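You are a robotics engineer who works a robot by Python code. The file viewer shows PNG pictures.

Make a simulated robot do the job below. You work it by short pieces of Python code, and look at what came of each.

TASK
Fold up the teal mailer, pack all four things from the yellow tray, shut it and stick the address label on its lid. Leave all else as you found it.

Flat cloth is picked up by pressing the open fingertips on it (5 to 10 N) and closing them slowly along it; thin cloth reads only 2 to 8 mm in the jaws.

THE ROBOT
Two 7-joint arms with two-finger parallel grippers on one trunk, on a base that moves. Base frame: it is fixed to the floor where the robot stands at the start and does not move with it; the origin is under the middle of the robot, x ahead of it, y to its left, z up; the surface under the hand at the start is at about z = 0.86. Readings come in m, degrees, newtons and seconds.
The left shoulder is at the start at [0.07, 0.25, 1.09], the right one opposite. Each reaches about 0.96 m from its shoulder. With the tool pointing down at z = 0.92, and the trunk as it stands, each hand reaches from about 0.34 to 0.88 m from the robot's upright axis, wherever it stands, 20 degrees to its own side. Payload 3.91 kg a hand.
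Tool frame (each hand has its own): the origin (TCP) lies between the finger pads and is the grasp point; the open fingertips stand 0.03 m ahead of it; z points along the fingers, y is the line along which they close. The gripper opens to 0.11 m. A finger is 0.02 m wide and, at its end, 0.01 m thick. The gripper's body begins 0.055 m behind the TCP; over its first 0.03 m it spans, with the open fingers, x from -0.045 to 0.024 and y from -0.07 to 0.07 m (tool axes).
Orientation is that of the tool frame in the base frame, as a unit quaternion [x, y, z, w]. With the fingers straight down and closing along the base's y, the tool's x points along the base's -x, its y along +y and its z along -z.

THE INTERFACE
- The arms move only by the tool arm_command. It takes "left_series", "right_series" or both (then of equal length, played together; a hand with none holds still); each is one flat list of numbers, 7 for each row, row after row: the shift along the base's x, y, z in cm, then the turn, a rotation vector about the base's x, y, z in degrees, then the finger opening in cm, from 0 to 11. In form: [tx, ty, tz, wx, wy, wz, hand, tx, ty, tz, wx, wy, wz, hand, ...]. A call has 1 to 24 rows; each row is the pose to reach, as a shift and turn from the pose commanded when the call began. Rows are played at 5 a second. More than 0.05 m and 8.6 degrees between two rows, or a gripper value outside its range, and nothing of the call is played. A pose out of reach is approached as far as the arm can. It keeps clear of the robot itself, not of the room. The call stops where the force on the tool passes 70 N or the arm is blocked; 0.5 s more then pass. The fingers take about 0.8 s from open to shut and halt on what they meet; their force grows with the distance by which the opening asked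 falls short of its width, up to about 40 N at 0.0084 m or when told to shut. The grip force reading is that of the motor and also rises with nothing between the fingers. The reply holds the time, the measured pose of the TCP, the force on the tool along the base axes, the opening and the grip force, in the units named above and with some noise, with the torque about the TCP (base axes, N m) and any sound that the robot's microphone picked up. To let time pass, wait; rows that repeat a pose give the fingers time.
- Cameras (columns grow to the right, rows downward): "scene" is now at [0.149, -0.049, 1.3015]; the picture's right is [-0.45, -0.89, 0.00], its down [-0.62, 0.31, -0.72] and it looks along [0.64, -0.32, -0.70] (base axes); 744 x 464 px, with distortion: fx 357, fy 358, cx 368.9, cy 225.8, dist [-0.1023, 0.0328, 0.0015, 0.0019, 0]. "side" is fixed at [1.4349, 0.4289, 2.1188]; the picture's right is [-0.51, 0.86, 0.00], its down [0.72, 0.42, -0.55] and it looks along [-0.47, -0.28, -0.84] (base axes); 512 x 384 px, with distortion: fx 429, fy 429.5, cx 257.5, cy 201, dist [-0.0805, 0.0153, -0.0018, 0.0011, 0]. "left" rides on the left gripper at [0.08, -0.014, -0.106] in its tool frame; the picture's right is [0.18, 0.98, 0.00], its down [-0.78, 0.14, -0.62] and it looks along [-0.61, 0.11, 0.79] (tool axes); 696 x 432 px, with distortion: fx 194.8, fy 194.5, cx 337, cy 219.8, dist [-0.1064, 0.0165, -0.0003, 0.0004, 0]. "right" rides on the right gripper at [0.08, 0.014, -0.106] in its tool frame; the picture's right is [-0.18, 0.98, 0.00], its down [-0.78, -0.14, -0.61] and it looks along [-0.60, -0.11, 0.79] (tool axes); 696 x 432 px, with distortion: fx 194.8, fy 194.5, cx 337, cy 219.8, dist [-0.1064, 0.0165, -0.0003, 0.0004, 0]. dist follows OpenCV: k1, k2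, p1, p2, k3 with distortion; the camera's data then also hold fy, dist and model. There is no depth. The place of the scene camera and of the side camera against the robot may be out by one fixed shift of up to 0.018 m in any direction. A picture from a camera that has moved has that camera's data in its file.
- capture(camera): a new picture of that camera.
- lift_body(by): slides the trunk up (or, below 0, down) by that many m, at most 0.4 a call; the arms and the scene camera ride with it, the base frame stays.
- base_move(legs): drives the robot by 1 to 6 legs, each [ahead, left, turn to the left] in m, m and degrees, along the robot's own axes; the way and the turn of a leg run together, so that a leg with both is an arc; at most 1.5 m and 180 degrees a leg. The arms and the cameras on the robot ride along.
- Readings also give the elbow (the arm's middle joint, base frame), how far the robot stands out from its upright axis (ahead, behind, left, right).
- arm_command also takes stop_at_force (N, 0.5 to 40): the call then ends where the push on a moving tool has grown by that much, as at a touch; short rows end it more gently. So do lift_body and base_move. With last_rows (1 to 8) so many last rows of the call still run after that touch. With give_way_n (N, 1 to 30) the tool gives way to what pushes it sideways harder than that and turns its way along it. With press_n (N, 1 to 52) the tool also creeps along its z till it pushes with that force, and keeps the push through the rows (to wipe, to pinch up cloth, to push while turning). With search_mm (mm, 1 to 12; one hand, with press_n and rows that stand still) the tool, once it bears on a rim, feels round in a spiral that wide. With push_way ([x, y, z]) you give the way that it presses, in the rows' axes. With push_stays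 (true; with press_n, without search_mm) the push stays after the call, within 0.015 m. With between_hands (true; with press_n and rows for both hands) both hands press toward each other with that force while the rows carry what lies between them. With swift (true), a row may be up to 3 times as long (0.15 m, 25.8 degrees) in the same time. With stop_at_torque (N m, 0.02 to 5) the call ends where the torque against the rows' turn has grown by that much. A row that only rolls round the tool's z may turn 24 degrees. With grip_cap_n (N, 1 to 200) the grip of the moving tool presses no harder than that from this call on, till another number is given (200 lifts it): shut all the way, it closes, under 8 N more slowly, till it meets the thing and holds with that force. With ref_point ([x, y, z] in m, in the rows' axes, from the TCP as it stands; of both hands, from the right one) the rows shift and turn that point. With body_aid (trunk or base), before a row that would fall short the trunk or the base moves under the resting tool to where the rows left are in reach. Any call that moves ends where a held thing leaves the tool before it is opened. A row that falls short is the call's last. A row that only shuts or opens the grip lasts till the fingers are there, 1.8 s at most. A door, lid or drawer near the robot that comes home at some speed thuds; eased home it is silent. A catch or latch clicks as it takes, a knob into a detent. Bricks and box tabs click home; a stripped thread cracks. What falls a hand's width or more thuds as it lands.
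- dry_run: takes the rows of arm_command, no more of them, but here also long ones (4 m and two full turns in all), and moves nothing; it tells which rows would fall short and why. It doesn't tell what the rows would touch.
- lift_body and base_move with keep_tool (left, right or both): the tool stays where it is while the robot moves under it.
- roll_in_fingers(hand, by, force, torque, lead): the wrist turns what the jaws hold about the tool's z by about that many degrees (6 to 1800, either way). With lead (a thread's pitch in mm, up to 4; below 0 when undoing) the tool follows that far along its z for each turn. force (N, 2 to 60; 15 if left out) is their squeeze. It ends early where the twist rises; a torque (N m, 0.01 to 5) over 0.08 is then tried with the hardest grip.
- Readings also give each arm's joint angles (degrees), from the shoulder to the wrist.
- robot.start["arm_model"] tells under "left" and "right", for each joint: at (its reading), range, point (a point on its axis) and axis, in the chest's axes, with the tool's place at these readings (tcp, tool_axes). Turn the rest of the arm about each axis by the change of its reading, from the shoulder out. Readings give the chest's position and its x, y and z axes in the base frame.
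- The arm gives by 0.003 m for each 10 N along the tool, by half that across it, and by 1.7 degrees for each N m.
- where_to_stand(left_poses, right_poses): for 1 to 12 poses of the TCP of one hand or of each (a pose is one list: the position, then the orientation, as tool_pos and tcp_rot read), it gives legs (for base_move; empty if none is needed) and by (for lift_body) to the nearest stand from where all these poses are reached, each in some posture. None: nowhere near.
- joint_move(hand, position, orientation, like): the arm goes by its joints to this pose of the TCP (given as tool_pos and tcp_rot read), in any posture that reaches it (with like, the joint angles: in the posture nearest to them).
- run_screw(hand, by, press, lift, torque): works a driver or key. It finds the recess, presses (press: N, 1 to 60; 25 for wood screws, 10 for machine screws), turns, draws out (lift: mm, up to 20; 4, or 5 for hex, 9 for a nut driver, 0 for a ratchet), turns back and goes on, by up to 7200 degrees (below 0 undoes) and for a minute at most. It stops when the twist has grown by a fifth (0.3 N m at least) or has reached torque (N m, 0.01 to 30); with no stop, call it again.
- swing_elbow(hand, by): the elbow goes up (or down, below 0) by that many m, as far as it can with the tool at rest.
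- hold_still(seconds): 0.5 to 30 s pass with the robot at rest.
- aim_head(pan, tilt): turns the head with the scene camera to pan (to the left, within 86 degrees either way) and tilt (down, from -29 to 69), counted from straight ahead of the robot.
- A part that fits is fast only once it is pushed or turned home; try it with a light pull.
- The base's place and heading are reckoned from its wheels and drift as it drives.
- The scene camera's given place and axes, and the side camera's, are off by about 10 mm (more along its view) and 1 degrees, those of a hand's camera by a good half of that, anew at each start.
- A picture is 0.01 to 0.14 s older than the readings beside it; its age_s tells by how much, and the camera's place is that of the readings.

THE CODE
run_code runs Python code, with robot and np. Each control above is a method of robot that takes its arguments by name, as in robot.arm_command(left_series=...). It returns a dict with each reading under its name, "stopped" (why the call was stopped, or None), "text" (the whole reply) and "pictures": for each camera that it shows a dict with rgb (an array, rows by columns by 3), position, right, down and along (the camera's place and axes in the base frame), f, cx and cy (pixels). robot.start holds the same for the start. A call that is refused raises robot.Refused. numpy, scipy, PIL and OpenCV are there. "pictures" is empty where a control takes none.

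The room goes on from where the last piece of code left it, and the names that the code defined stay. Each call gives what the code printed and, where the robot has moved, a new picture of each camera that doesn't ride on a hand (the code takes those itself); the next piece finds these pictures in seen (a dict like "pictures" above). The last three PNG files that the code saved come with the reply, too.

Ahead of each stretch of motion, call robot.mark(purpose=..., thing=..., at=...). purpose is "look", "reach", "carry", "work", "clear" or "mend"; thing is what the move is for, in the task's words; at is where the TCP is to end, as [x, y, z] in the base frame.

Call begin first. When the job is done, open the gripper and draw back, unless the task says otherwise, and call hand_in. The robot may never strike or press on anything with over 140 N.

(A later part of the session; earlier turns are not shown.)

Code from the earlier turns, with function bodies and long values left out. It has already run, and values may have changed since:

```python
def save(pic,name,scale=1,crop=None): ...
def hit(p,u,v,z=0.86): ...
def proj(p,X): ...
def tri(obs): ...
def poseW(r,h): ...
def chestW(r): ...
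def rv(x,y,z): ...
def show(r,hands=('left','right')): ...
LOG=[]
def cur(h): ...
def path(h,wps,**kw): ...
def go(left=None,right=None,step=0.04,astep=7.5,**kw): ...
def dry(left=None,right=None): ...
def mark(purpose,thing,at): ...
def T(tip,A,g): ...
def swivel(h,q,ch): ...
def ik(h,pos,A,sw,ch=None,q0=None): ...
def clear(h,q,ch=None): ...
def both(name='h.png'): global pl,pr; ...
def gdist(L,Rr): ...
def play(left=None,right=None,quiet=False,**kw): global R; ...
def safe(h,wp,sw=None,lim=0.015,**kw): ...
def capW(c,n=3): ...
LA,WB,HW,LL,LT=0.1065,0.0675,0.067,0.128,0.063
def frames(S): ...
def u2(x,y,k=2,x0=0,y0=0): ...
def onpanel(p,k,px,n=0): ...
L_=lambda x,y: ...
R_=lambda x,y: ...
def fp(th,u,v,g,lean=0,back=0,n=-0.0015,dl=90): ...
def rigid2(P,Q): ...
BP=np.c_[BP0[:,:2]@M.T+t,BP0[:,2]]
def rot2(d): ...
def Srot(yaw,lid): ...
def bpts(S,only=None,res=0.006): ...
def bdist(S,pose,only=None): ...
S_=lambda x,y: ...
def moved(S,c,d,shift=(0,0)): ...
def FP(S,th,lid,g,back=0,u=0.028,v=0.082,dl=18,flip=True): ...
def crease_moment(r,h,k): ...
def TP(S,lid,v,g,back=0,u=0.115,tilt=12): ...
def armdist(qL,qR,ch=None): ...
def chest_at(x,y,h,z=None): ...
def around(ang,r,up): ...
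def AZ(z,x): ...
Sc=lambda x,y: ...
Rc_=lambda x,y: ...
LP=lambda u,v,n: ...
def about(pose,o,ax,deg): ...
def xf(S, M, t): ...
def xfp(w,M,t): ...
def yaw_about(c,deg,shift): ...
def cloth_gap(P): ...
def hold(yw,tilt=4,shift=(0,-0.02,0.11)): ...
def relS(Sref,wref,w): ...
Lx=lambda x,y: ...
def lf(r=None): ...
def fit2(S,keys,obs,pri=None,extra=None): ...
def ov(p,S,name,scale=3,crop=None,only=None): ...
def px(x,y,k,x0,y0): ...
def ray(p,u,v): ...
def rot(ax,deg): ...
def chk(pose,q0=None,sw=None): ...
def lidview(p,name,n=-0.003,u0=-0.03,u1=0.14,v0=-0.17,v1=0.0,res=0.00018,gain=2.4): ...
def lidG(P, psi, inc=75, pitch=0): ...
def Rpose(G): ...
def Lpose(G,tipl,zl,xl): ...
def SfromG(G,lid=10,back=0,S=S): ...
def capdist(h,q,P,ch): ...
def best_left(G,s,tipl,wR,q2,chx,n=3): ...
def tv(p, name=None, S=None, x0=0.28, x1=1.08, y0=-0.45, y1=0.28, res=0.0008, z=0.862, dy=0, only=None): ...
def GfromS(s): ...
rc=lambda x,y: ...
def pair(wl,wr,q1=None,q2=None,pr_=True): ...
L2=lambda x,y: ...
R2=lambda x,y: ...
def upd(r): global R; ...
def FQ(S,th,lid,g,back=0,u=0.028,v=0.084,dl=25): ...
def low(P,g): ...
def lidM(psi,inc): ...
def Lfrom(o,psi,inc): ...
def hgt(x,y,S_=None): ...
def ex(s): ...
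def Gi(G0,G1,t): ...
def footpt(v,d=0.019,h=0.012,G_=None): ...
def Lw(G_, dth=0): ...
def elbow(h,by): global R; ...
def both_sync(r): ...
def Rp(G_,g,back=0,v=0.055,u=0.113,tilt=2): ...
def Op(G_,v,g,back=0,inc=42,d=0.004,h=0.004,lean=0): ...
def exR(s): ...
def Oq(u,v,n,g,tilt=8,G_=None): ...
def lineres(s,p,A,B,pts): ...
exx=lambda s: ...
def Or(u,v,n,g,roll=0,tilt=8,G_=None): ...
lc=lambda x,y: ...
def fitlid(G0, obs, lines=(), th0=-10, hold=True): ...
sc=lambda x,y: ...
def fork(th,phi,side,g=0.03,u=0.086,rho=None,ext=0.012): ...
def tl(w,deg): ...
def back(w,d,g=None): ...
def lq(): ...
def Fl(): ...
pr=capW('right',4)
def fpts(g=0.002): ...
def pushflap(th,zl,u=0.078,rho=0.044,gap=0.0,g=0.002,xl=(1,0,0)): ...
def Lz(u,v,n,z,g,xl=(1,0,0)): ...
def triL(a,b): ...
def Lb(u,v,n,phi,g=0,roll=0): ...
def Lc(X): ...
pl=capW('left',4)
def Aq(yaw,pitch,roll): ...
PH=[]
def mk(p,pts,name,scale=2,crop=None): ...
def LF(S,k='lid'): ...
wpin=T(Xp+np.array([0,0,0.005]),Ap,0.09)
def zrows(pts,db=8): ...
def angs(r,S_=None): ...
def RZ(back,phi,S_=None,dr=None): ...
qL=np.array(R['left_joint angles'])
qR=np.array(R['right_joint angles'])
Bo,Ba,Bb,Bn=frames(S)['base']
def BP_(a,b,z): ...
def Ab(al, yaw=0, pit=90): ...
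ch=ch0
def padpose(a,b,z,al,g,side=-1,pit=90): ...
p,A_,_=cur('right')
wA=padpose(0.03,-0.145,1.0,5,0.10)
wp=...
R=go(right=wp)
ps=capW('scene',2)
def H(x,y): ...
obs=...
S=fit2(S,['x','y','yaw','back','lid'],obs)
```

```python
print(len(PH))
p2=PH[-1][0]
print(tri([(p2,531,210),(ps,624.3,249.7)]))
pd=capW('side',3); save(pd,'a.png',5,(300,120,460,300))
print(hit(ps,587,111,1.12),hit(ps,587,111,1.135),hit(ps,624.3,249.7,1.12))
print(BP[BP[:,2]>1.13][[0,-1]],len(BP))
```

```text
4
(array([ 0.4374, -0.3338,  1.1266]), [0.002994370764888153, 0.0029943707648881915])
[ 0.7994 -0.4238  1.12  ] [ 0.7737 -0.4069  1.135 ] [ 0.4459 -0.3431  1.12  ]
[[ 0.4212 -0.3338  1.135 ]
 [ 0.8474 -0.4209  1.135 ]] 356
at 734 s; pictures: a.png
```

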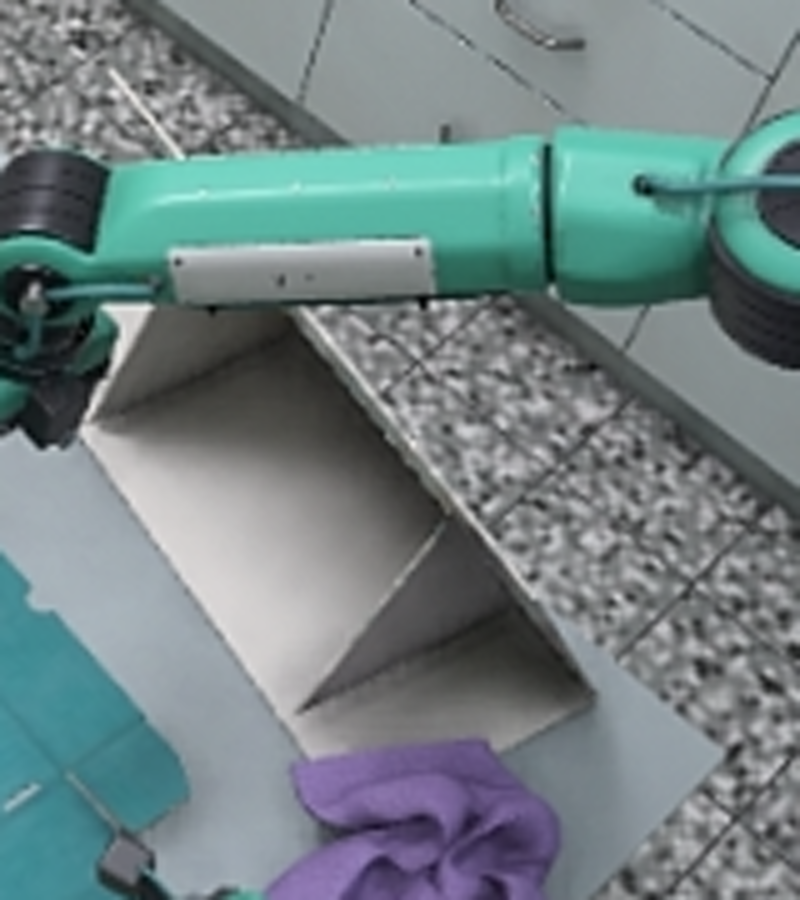

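```python
Bo,Ba,Bb,Bn=frames(S)['base']
elbow('right',0.09)
print(swivel('right',R['right_joint angles'],chestW(R)))
a0=0.04
R=go(right=[padpose(a0,-0.145,0.92,5,0.10)])
def rc(): print('swivel',round(swivel('right',R['right_joint angles'],chestW(R))),clear('right',np.array(R['right_joint angles']))[0],'door',clear('left',np.array(R['left_joint angles']))[1],'arms',armdist(np.array(R['left_joint angles']),np.array(R['right_joint angles'])))
rc(); show(R,['left'])
```

```text
elbow [ 0.44  -0.384  1.42 ] None
48.055373132152305
t 736.6 stopped: None
  right tcp [ 0.7359 -0.2281  0.9544] tip [ 0.7363 -0.2255  0.9245] z [ 0.01  0.09 -1.  ] F [-0.2 -0.3  0.3] T [-0.   -0.02  0.03] w 0.0998 gf 0.1 
     elbow [ 0.44 -0.4   1.32] [93.9, 27.5, -127.3, 64.6, -65.3, 56.9, 35.9]
  >> right joints allow a turn about the tool's z of: [140.0, -210.0]
swivel 33 [0.126 0.047 0.102 0.1   0.154] door 0.288 arms 0.178
t 736.6 stopped: None
  left tcp [ 0.4767 -0.1105  0.8926] tip [ 0.4919 -0.1116  0.8667] z [ 0.51 -0.04 -0.86] F [-0.3  1.  21.7] T [-0.06 -0.14  0.03] w 0.0899 gf 0.0 
     elbow [0.42 0.26 1.13] [63.6, 1.5, -103.6, 96.9, 31.0, -84.0, -81.3]
  >> right joints allow a turn about the tool's z of: [140.0, -210.0]
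at 737 s; pictures: scene, side
```

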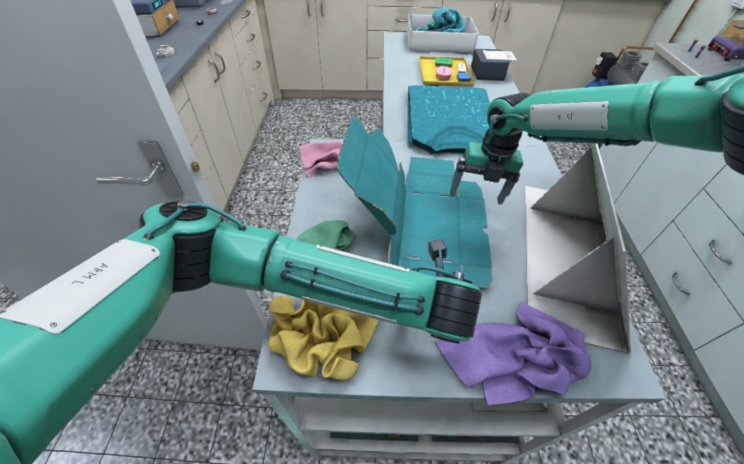

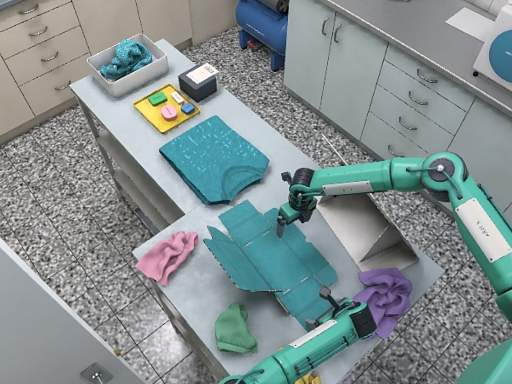

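```python
ch0=chestW(R); qL=np.array(R['left_joint angles']); qR=np.array(R['right_joint angles']); swL=swivel('left',qL,ch0)
BPold=BP.copy(); BP=BP+np.array([0.008,0,-0.006])
print(robot.start['arm_model']['right']['range'])
for a in (0.04,0.08):
 w=padpose(a,-0.142,0.859,3,0.10)
 for dx,dy,dth in ((0,0,0),(0,0.1,0),(-0.04,0.1,0),(-0.03,0.13,0),(0,0.1,-12),(0,0.12,-20),(-0.06,0.1,0),(-0.08,0.05,0)):
  c=(ch0[0]+np.array([dx,dy,0]),rv(0,0,dth)@ch0[1]); out=[]
  for sw in (15,25,35):
    q2,e2=ik('right',w[0],w[1],sw,c,qR); out.append(float(clear('right',q2,c)[0].min()))
  q1,e1=ik('left',wpin[0],wpin[1],swL,c,qL)
  print(a,(dx,dy,dth),out,round(e2,2),q2.round(0),'L',q1.round(0),round(e1,2))
```

```text
[[-66.0, 170.0], [-23.0, 147.0], [-147.0, 147.0], [2.0, 144.0], [-164.0, 164.0], [-115.0, 115.0], [-172.0, 172.0]]
0.04 (0, 0, 0) [-0.01, 0.006, 0.021] 0.0 [  87.   23. -128.   57.  -65.   54.   34.] L [  63.    1. -103.   96.   32.  -83.  -82.] 0.0
0.04 (0, 0.1, 0) [0.007, 0.023, 0.037] 0.0 [  86.   31. -127.   55.  -64.   55.   24.] L [  64.  -13. -104.   80.   35.  -81.  -82.] 0.0
0.04 (-0.04, 0.1, 0) [0.023, 0.035, 0.046] 0.0 [  82.   25. -125.   39.  -59.   60.   15.] L [  64.  -13. -102.   74.   36.  -78.  -87.] 0.0
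0.04 (-0.03, 0.13, 0) [0.028, 0.04, 0.051] 0.0 [  83.   28. -125.   42.  -60.   60.   14.] L [  64.  -18. -103.   70.   37.  -78.  -87.] 0.0
0.04 (0, 0.1, -12) [0.028, 0.038, 0.048] 0.0 [  81.    9. -127.   33.  -58.   62.   13.] L [  64.   -1. -102.   89.   34.  -86.  -76.] 0.0
0.04 (0, 0.12, -20) [0.084, 0.084, 0.084] 0.81 [  75.   -8. -138.    6.  -42.   68.   -1.] L [  64.    5. -100.   92.   34.  -89.  -72.] 0.0
0.04 (-0.06, 0.1, 0) [0.04, 0.048, 0.056] 0.0 [  79.   20. -124.   27.  -56.   64.    9.] L [  64.  -13. -101.   71.   37.  -76.  -90.] 0.0
0.04 (-0.08, 0.05, 0) [0.064, 0.064, 0.064] 0.1 [  75.    7. -137.    6.  -39.   70.    3.] L [  64.   -6. -100.   77.   36.  -76.  -92.] 0.0
0.08 (0, 0, 0) [0.002, 0.015, 0.028] 0.0 [  83.   18. -126.   42.  -60.   59.   25.] L [  63.    1. -103.   96.   32.  -83.  -82.] 0.0
0.08 (0, 0.1, 0) [0.027, 0.039, 0.051] 0.0 [  82.   25. -125.   39.  -59.   60.   15.] L [  64.  -13. -104.   80.   35.  -81.  -82.] 0.0
0.08 (-0.04, 0.1, 0) [0.085, 0.085, 0.085] 0.33 [  75.   11. -138.    6.  -37.   69.   -1.] L [  64.  -13. -102.   74.   36.  -78.  -87.] 0.0
0.08 (-0.03, 0.13, 0) [0.09, 0.09, 0.09] 0.06 [  74.   13. -139.    6.  -36.   70.   -3.] L [  64.  -18. -103.   70.   37.  -78.  -87.] 0.0
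0.08 (0, 0.1, -12) [0.082, 0.082, 0.082] 0.91 [  75.   -1. -136.    6.  -42.   68.    0.] L [  64.   -1. -102.   89.   34.  -86.  -76.] 0.0
0.08 (0, 0.12, -20) [0.086, 0.086, 0.085] 2.88 [  75.   -8. -128.    6.  -52.   64.   -0.] L [  64.    5. -100.   92.   34.  -89.  -72.] 0.0
0.08 (-0.06, 0.1, 0) [0.085, 0.085, 0.085] 1.34 [  75.   10. -147.    6.  -28.   67.   -1.] L [  64.  -13. -101.   71.   37.  -76.  -90.] 0.0
0.08 (-0.08, 0.05, 0) [0.065, 0.065, 0.065] 2.15 [  75.    7. -147.    6.  -29.   65.    3.] L [  64.   -6. -100.   77.   36.  -76.  -92.] 0.0
at 737 s; pictures: none, as the robot has not moved
```

```python
R=play(left=[cur('left')]*2,press_n=30,push_way=[0,0,-1],push_stays=True)
a0=0.07
R=go(right=[padpose(a0,-0.143,0.885,3,0.10)],quiet=True); rc()
elbow('right',0.06); rc()
R=go(right=[padpose(a0,-0.142,0.855,2.5,0.10)],stop_at_force=3); rc()
both('h.png')
def padnow(h='right',side=-1):
    p,A_=poseW(R,h); e=A_[:,1]*(1 if (A_[:,1]@Bb)*side>0 else -1); X=p+0.03*A_[:,2]+e*R[h+'_width']/2; d=X-Bo; return np.array([d@Ba,d@Bb,X[2]]).round(4)
print(padnow(),padnow(side=1))
```

```text
t 737.1 stopped: None
  left tcp [ 0.4766 -0.1105  0.8925] tip [ 0.4918 -0.1117  0.8667] z [ 0.51 -0.04 -0.86] F [-1.   2.2 30.3] T [ 0.01 -0.16  0.02] w 0.0899 gf 0.1 
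     elbow [0.42 0.26 1.13] [63.5, 1.5, -103.6, 96.8, 30.8, -84.0, -81.3]
  >> left joints allow a turn about the tool's z of: [120.0, -190.0]
swivel 33 [0.086 0.037 0.112 0.099 0.172] door 0.289 arms 0.189
elbow [ 0.474 -0.327  1.319] None
swivel 54 [0.12  0.062 0.114 0.101 0.174] door 0.288 arms 0.19
t 740.9 stopped: stopped in row 1 (right hand): the force on the tool changed by as much as was asked; the commanded pose now lies on the row's line, as far along as the tool got
  right tcp [ 0.765  -0.2283  0.893 ] tip [ 0.7651 -0.227   0.863 ] z [ 0.01  0.04 -1.  ] F [-0.8  1.3  0.5] T [-0.04  0.03 -0.04] w 0.0997 gf 0.0 
     elbow [ 0.47 -0.33  1.3 ] [90.1, 15.7, -143.3, 48.2, -45.5, 52.1, 24.0]
  >> right joints allow a turn about the tool's z of: [150.0, -200.0]
  >> stopped in row 1 (right hand): the force on the tool changed by as much as was asked; the commanded pose now lies on the row's line, as far along as the tool got
swivel 51 [0.097 0.049 0.119 0.095 0.166] door 0.289 arms 0.175
[ 0.0693 -0.1426  0.8609] [ 0.069  -0.043   0.8651]
at 741 s; pictures: scene, side, h.png
```

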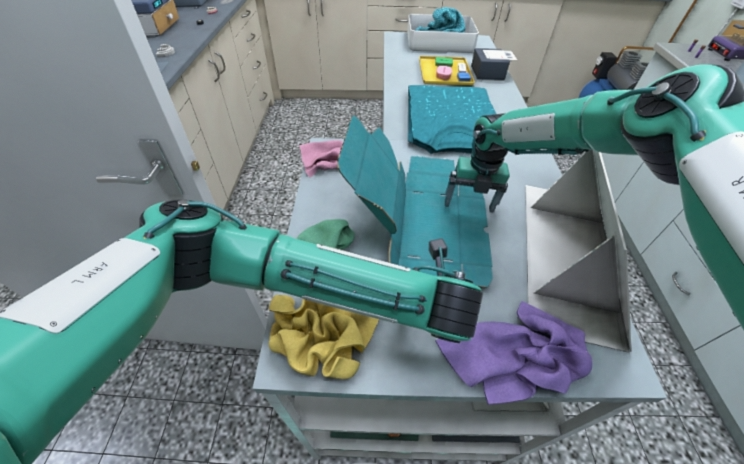

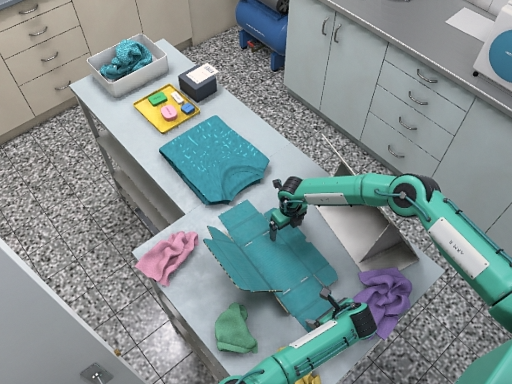

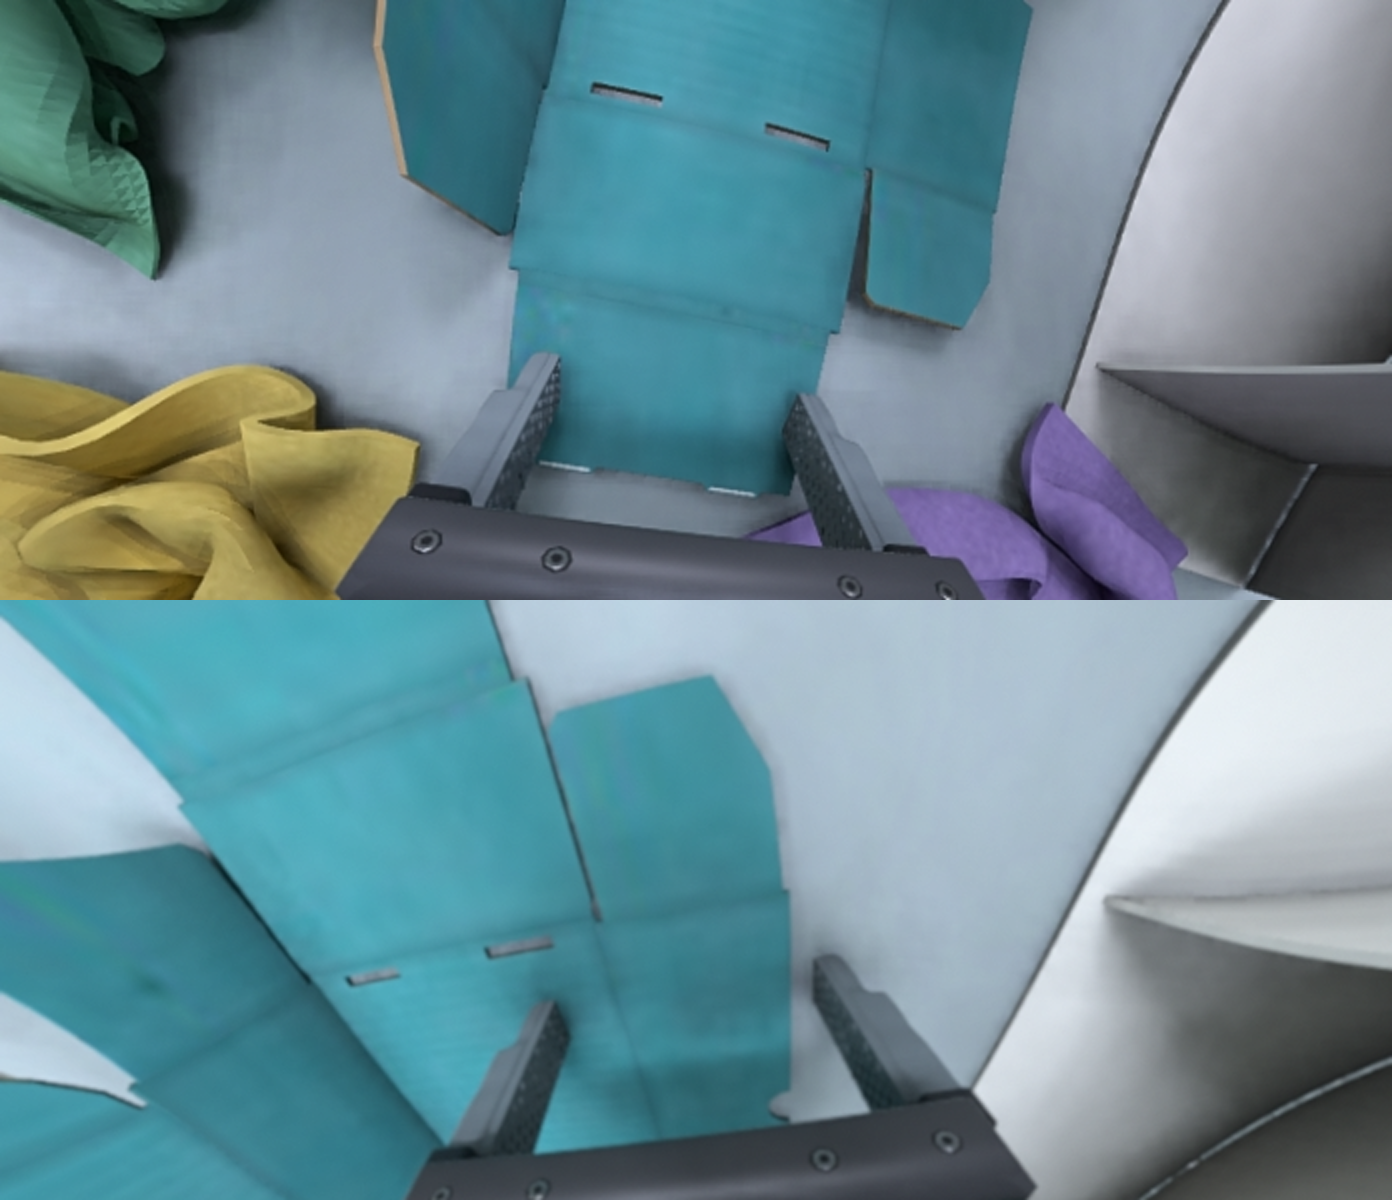

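```python
mark('work','teal mailer',padpose(a0,-0.033,0.897,0,0.045)[0])
R=go(right=[padpose(a0,-0.136,0.8603,2.5,0.10),padpose(a0,-0.129,0.8603,2.5,0.10)],stop_at_force=3.5); rc()
print(padnow(),padnow(side=1)); show(R,['left'])
both('h.png')
```

```text
t 742.0 stopped: stopped in row 1 (right hand): the force on the tool changed by as much as was asked; the commanded pose now lies on the row's line, as far along as the tool got
  right tcp [ 0.7659 -0.2219  0.893 ] tip [ 0.766  -0.2206  0.863 ] z [ 0.01  0.04 -1.  ] F [0.2 1.7 1.3] T [-0.11  0.02  0.03] w 0.0997 gf 0.2 
     elbow [ 0.47 -0.32  1.29] [89.6, 15.2, -142.4, 47.7, -46.4, 52.4, 24.7]
  >> right joints allow a turn about the tool's z of: [150.0, -200.0]
  >> stopped in row 1 (right hand): the force on the tool changed by as much as was asked; the commanded pose now lies on the row's line, as far along as the tool got
swivel 50 [0.095 0.052 0.126 0.1   0.172] door 0.289 arms 0.172
[ 0.0695 -0.1362  0.8609] [ 0.0694 -0.0366  0.8651]
t 742.0 stopped: stopped in row 1 (right hand): the force on the tool changed by as much as was asked; the commanded pose now lies on the row's line, as far along as the tool got
  left tcp [ 0.4765 -0.1106  0.8925] tip [ 0.4917 -0.1118  0.8667] z [ 0.51 -0.04 -0.86] F [-1.3  2.5 29.6] T [-0.02 -0.14  0.03] w 0.0899 gf 0.0 
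     elbow [0.42 0.26 1.13] [63.7, 1.4, -103.7, 96.8, 30.9, -84.0, -81.1]
  >> right joints allow a turn about the tool's z of: [150.0, -200.0]
  >> stopped in row 1 (right hand): the force on the tool changed by as much as was asked; the commanded pose now lies on the row's line, as far along as the tool got
at 742 s; pictures: scene, side, h.png
```

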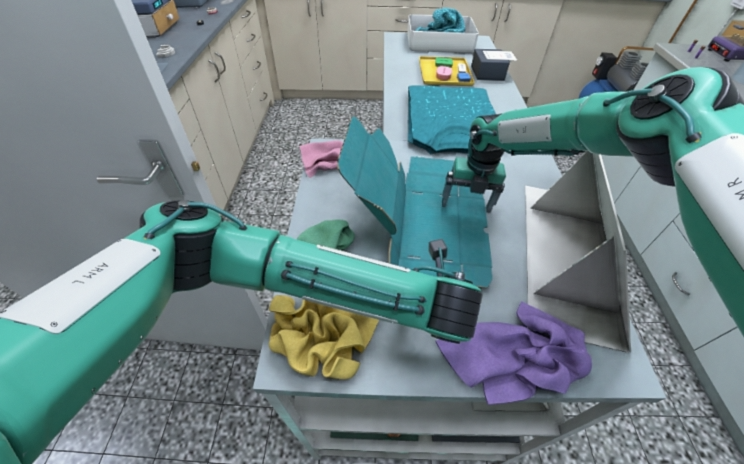

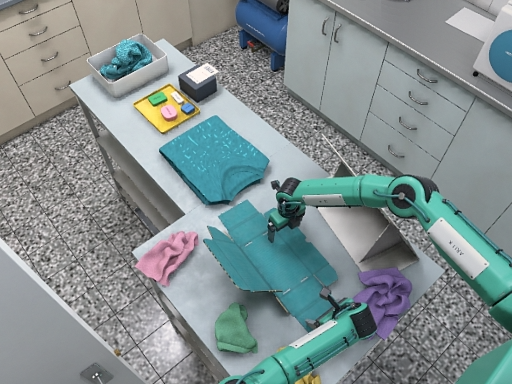

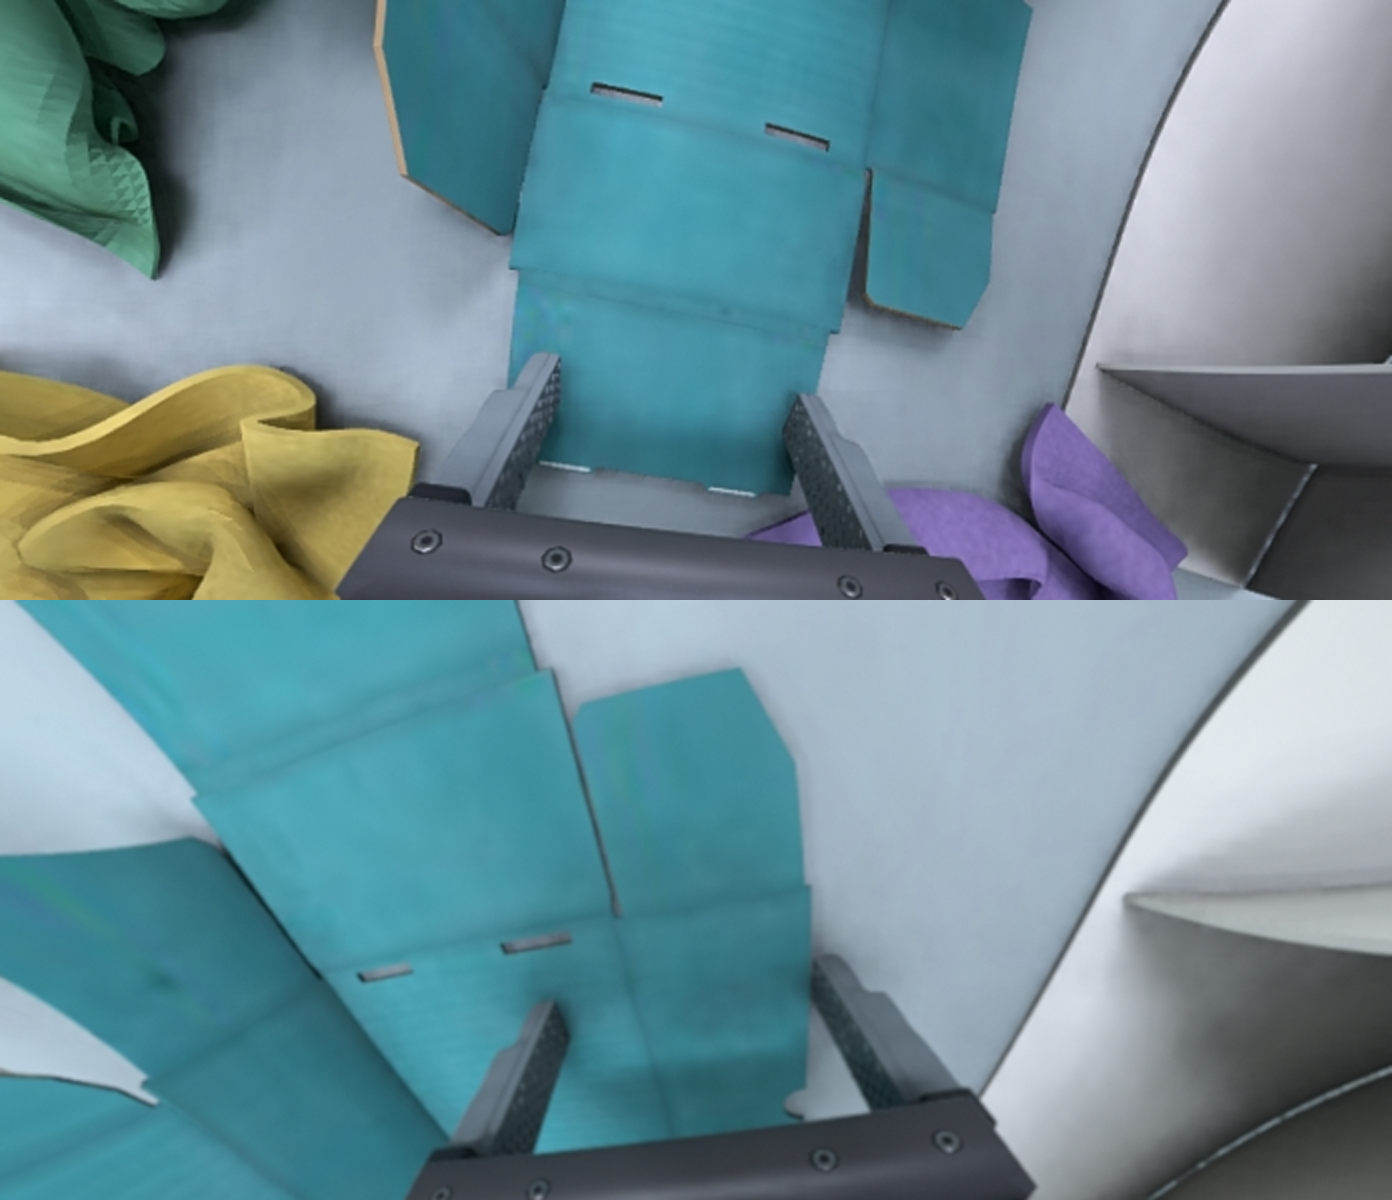

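```python
rows=[padpose(a0,b,z,al,0.10) for b,z,al in [(-0.131,0.8611,2.5),(-0.1275,0.8611,2.5),(-0.127,0.8625,1.7),(-0.126,0.866,-0.5),(-0.124,0.871,-3.2),(-0.121,0.876,-6),(-0.117,0.880,-8)]]
R=play(right=rows); rc()
print(padnow(),padnow(side=1)); show(R,['left'])
both('h.png')
```

```text
t 744.5 stopped: None
  right tcp [ 0.7698 -0.1964  0.9012] tip [ 0.7693 -0.2005  0.8715] z [-0.02 -0.14 -0.99] F [ 0.1  0.  -0.1] T [ 0.01 -0.03  0.  ] w 0.0998 gf 0.0 
     elbow [ 0.48 -0.3   1.28] [87.5, 11.3, -135.4, 44.2, -62.6, 62.2, 35.1]
  >> right joints allow a turn about the tool's z of: [140.0, -210.0]
swivel 43 [0.088 0.079 0.181 0.143 0.215] door 0.29 arms 0.149
[ 0.0706 -0.1154  0.8783] [ 0.0709 -0.0166  0.8647]
t 744.5 stopped: None
  left tcp [ 0.4767 -0.1104  0.8925] tip [ 0.492  -0.1112  0.8667] z [ 0.51 -0.03 -0.86] F [-0.9  1.  29. ] T [ 0.02 -0.13  0.66] w 0.0899 gf 0.1 
     elbow [0.42 0.26 1.13] [63.6, 1.2, -103.4, 96.7, 31.0, -84.9, -80.3]
  >> right joints allow a turn about the tool's z of: [140.0, -210.0]
at 744 s; pictures: scene, side, h.png
```

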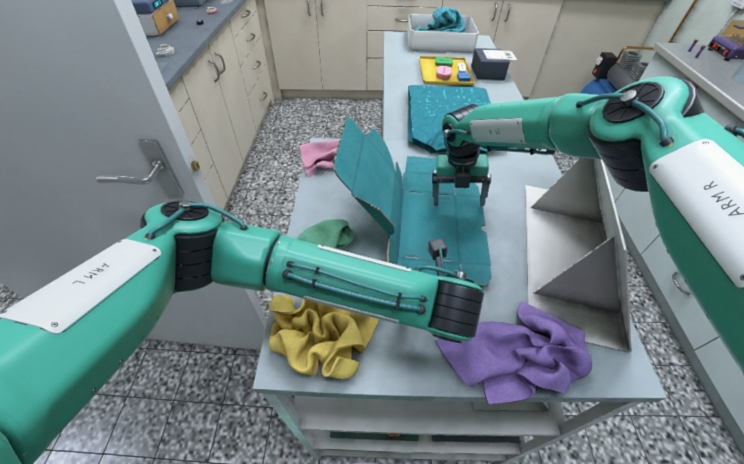

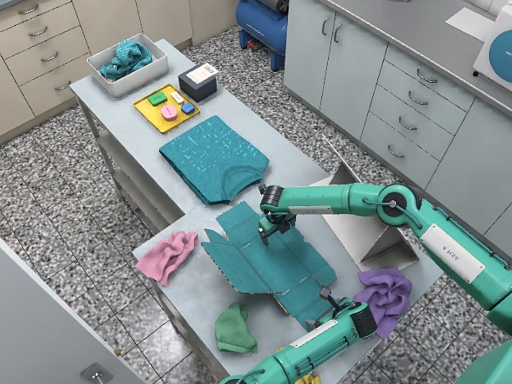

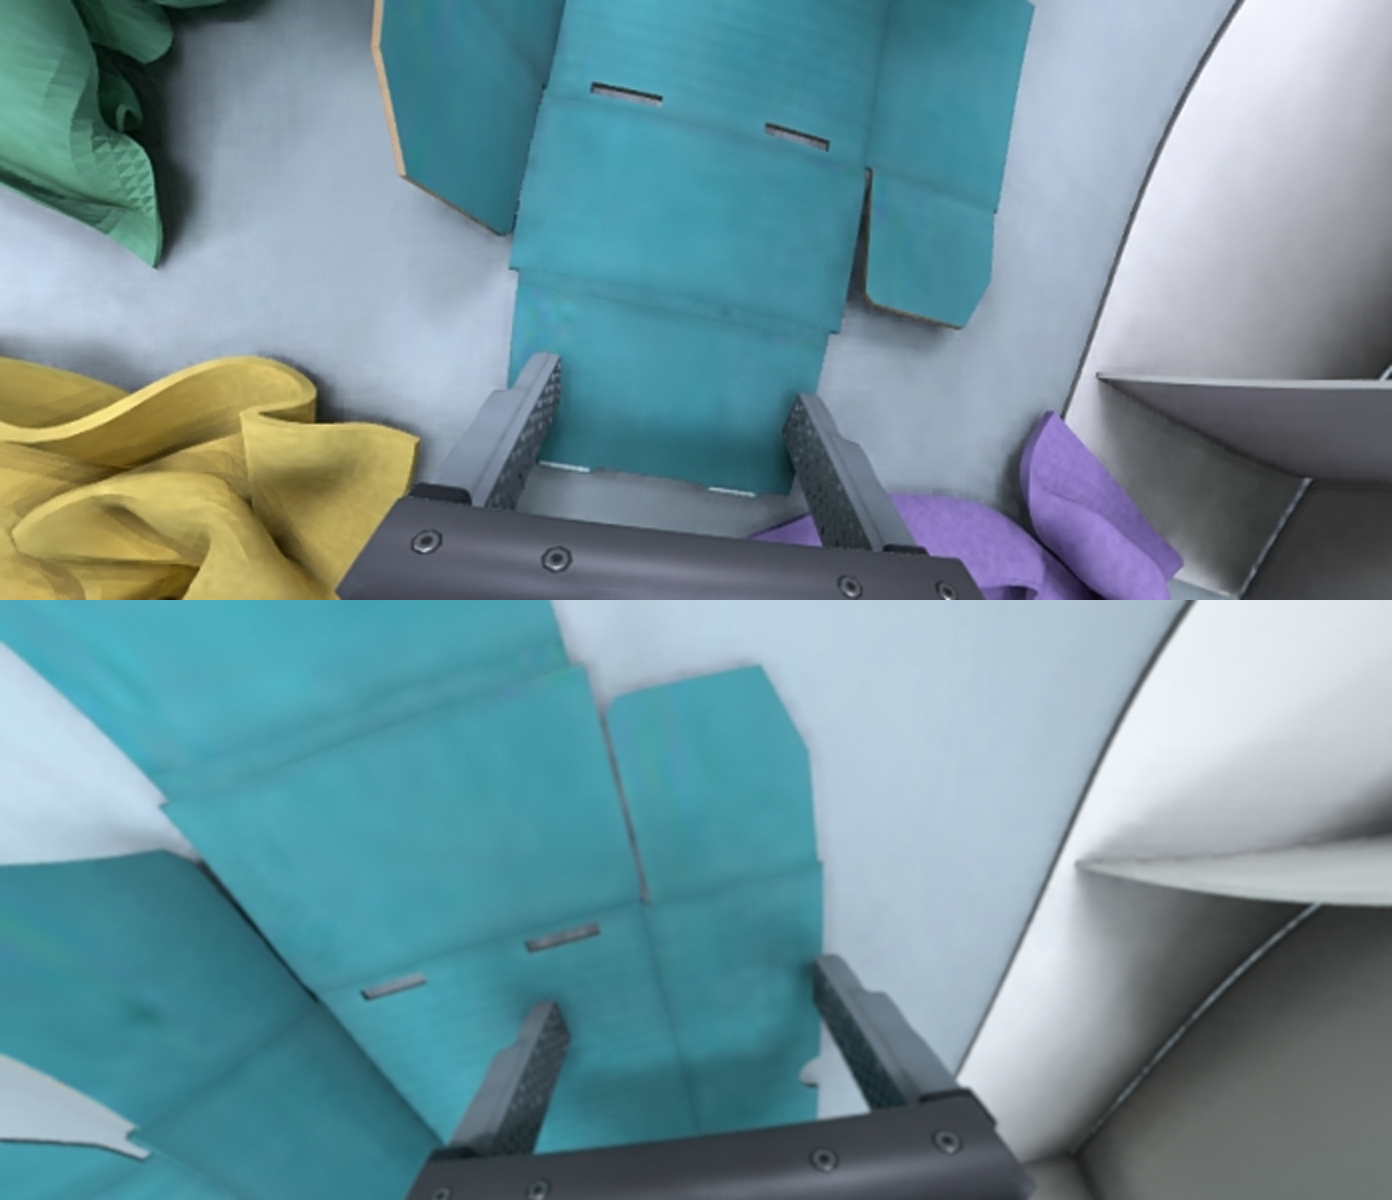

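```python
PH.append((pl,pr))
save(pr,'a.png',6,(240,20,440,200))
ps=capW('scene',3); pd=capW('side',3)
save(pd,'b.png',10,(215,190,305,260))
save(ps,'c.png',8,(390,140,510,240))
```

```text
at 744 s; pictures: a.png, b.png, c.png
```

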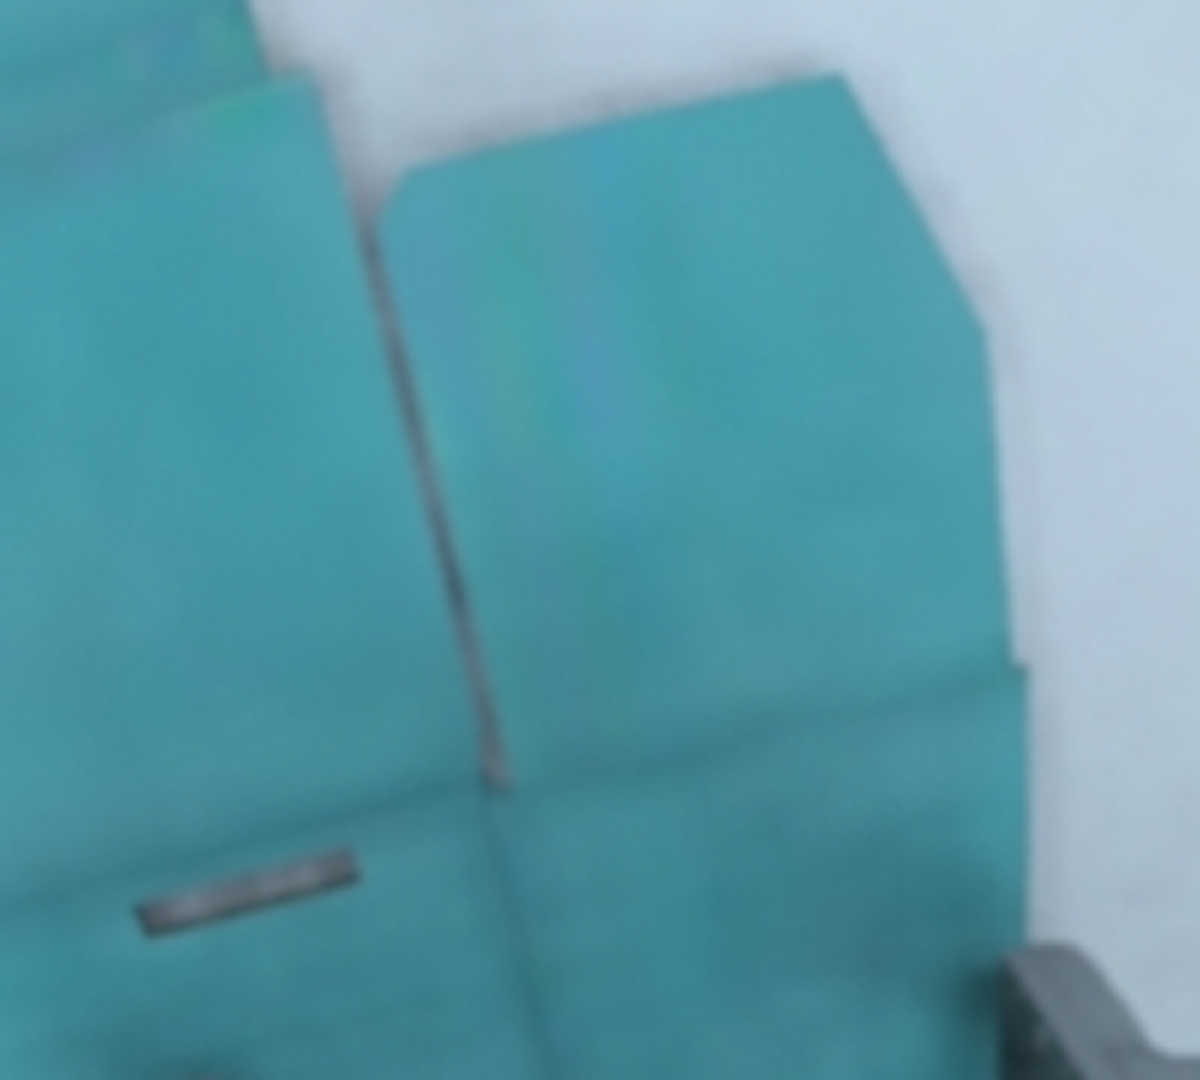

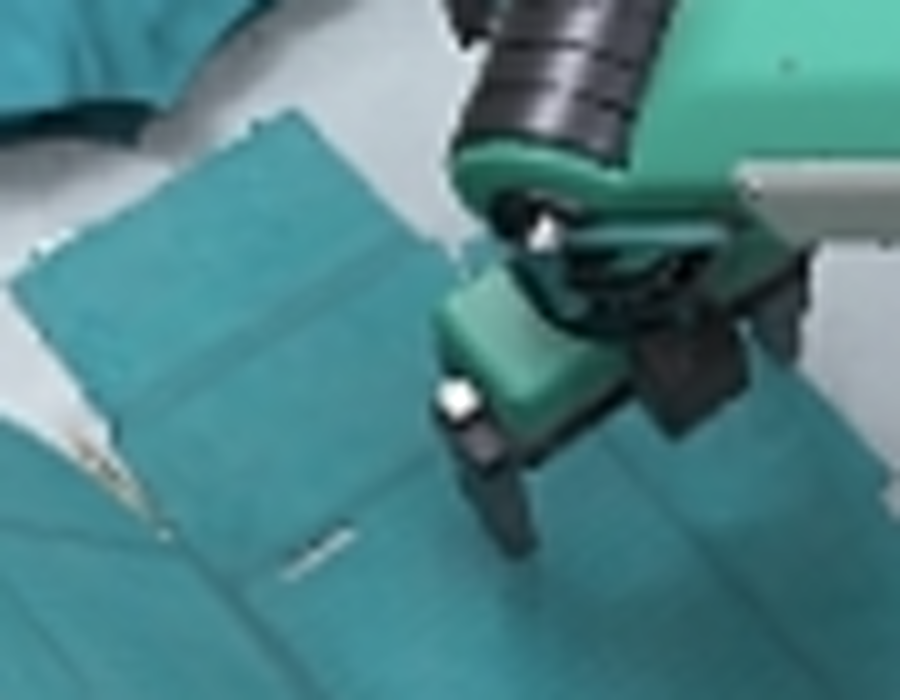

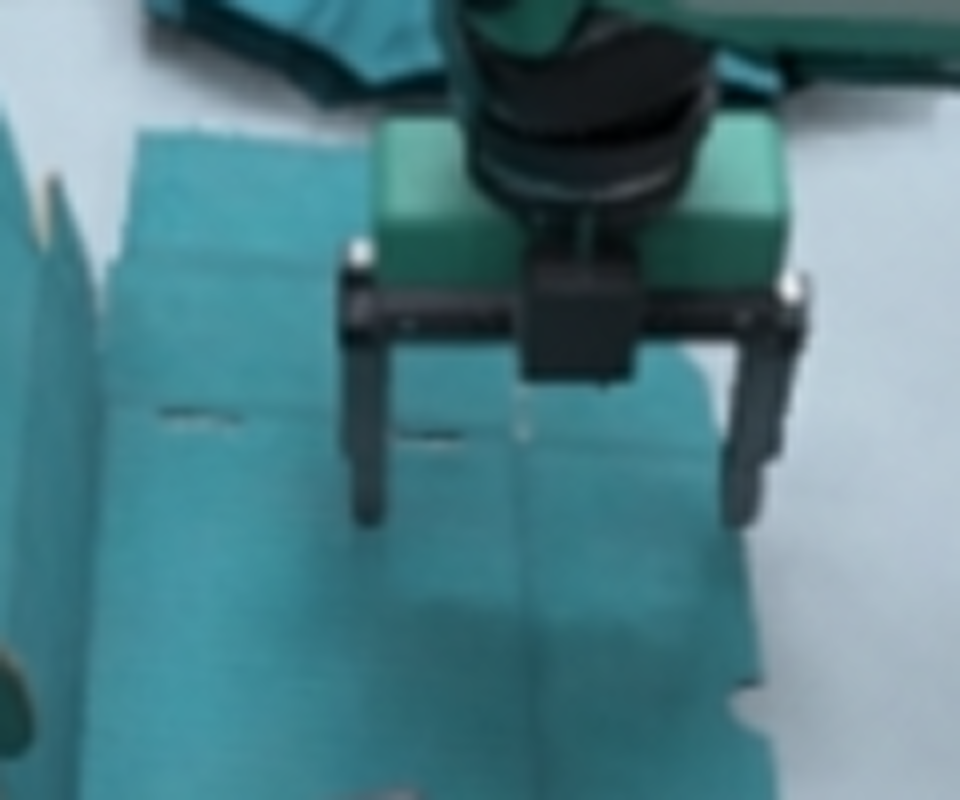

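```python
def Z6(x,y): return (240+x/6-0.42,20+y/6-0.42)
obs=[(pr,'base',(LA,-WB,0.0015),Z6(500,795),1),(pr,'front',(0.067,0.1045,0.0015),Z6(1028,662),1),(pr,'sideF',(0.069,-WB,0.0015),Z6(312,72),1),(pr,'sideF',(0.069,WB,0.0015),H(160,803),1),
 (pl,'base',(-LA,WB,0.0015),H(543,90),1),(pl,'base',(-LA,-WB,0.0015),H(867,168),1),(pl,'front',(0.067,-0.1045,0.0015),H(997,212),1),(pl,'sideN',(0.069,WB,0.0015),H(510,268),1),(pl,'sideN',(0.069,-WB,0.0015),H(838,333),1)]
S['z']=0.861
S=fit2(S,['x','y','yaw'],obs)
Bo,Ba,Bb,Bn=frames(S)['base']
def Ay(yaw,pit=90,roll=0): return Aq(S['yaw']+yaw,pit,roll)
Apin=Ay(-90)
wRpin=T(BP_(0.062,0.012,0.8635),Apin,0.05)
wp=[T(BP_(0.068,-0.05,0.90),Ay(-20),0.085),T(BP_(0.063,0.005,0.90),Ay(-80),0.055),T(BP_(0.062,0.012,0.868),Apin,0.05)]
for w in path('right',wp): print(bdist(S,w,only=['lid','back','dustF','tuck','eBF'])[0],end=' ')
dry(right=path('right',wp)); safe('right',wp,sw=[25,40])
```

```text
{'x': 0.7064, 'y': -0.1233, 'yaw': -4.4598}
res [-0.4 -0.3  1.8  3.6  1.1  1.4 -1.4  3.3 -1.1 -2.   1.9 -0.5  2.3 -1.8
 -0.8 -3.   2.  -1.8]
0.071 0.069 0.068 0.066 0.064 0.062 0.06 0.058 0.057 0.055 0.055 0.054 0.046 0.042 every row is in reach
safe right clear 0.05 ik trouble False q [  85.    6. -132.   40.  -57.   60.  123.]
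at 744 s; pictures: scene, side
```

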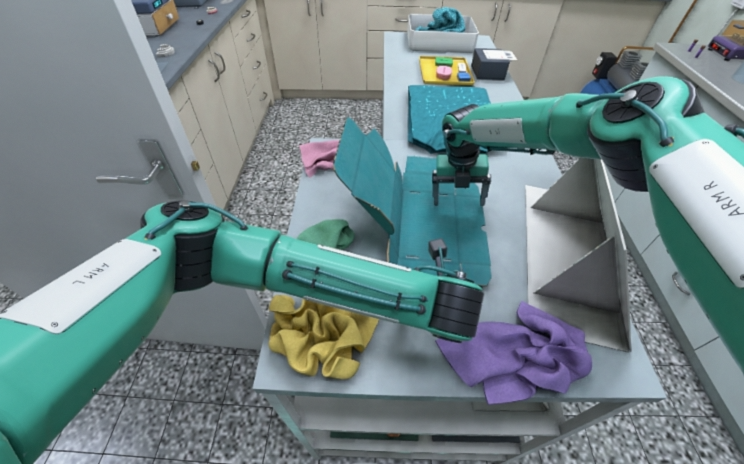

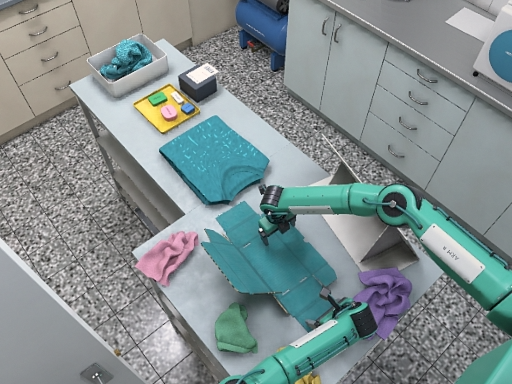

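```python
wp=[T(BP_(0.068,-0.05,0.90),Ay(-20),0.085),T(BP_(0.061,0.005,0.90),Ay(-80),0.06),T(BP_(0.06,0.012,0.867),Apin,0.056)]
mark('reach','teal mailer',wp[-1][0])
R=go(right=wp,quiet=True); rc()
mark('work','teal mailer',wp[-1][0])
R=play(right=[T(BP_(0.06,0.012,0.864),Apin,0.056)]*4,press_n=30,push_way=[0,0,-1],push_stays=True); rc()
both('h.png')
```

```text
swivel 36 [0.082 0.089 0.234 0.255 0.193] door 0.289 arms 0.123
t 749.2 stopped: None
  right tcp [ 0.7658 -0.1165  0.8926] tip [ 0.7657 -0.1167  0.8626] z [-0.   -0.01 -1.  ] F [-6.1 -1.2 31.6] T [0.01 0.27 0.1 ] w 0.0554 gf 0.0 
     elbow [ 0.47 -0.27  1.25] [83.8, 7.3, -127.7, 40.4, -62.9, 61.3, 124.9]
  >> right joints allow a turn about the tool's z of: [50.0, -290.0]
swivel 35 [0.077 0.086 0.234 0.253 0.191] door 0.293 arms 0.118
at 749 s; pictures: scene, side, h.png
```

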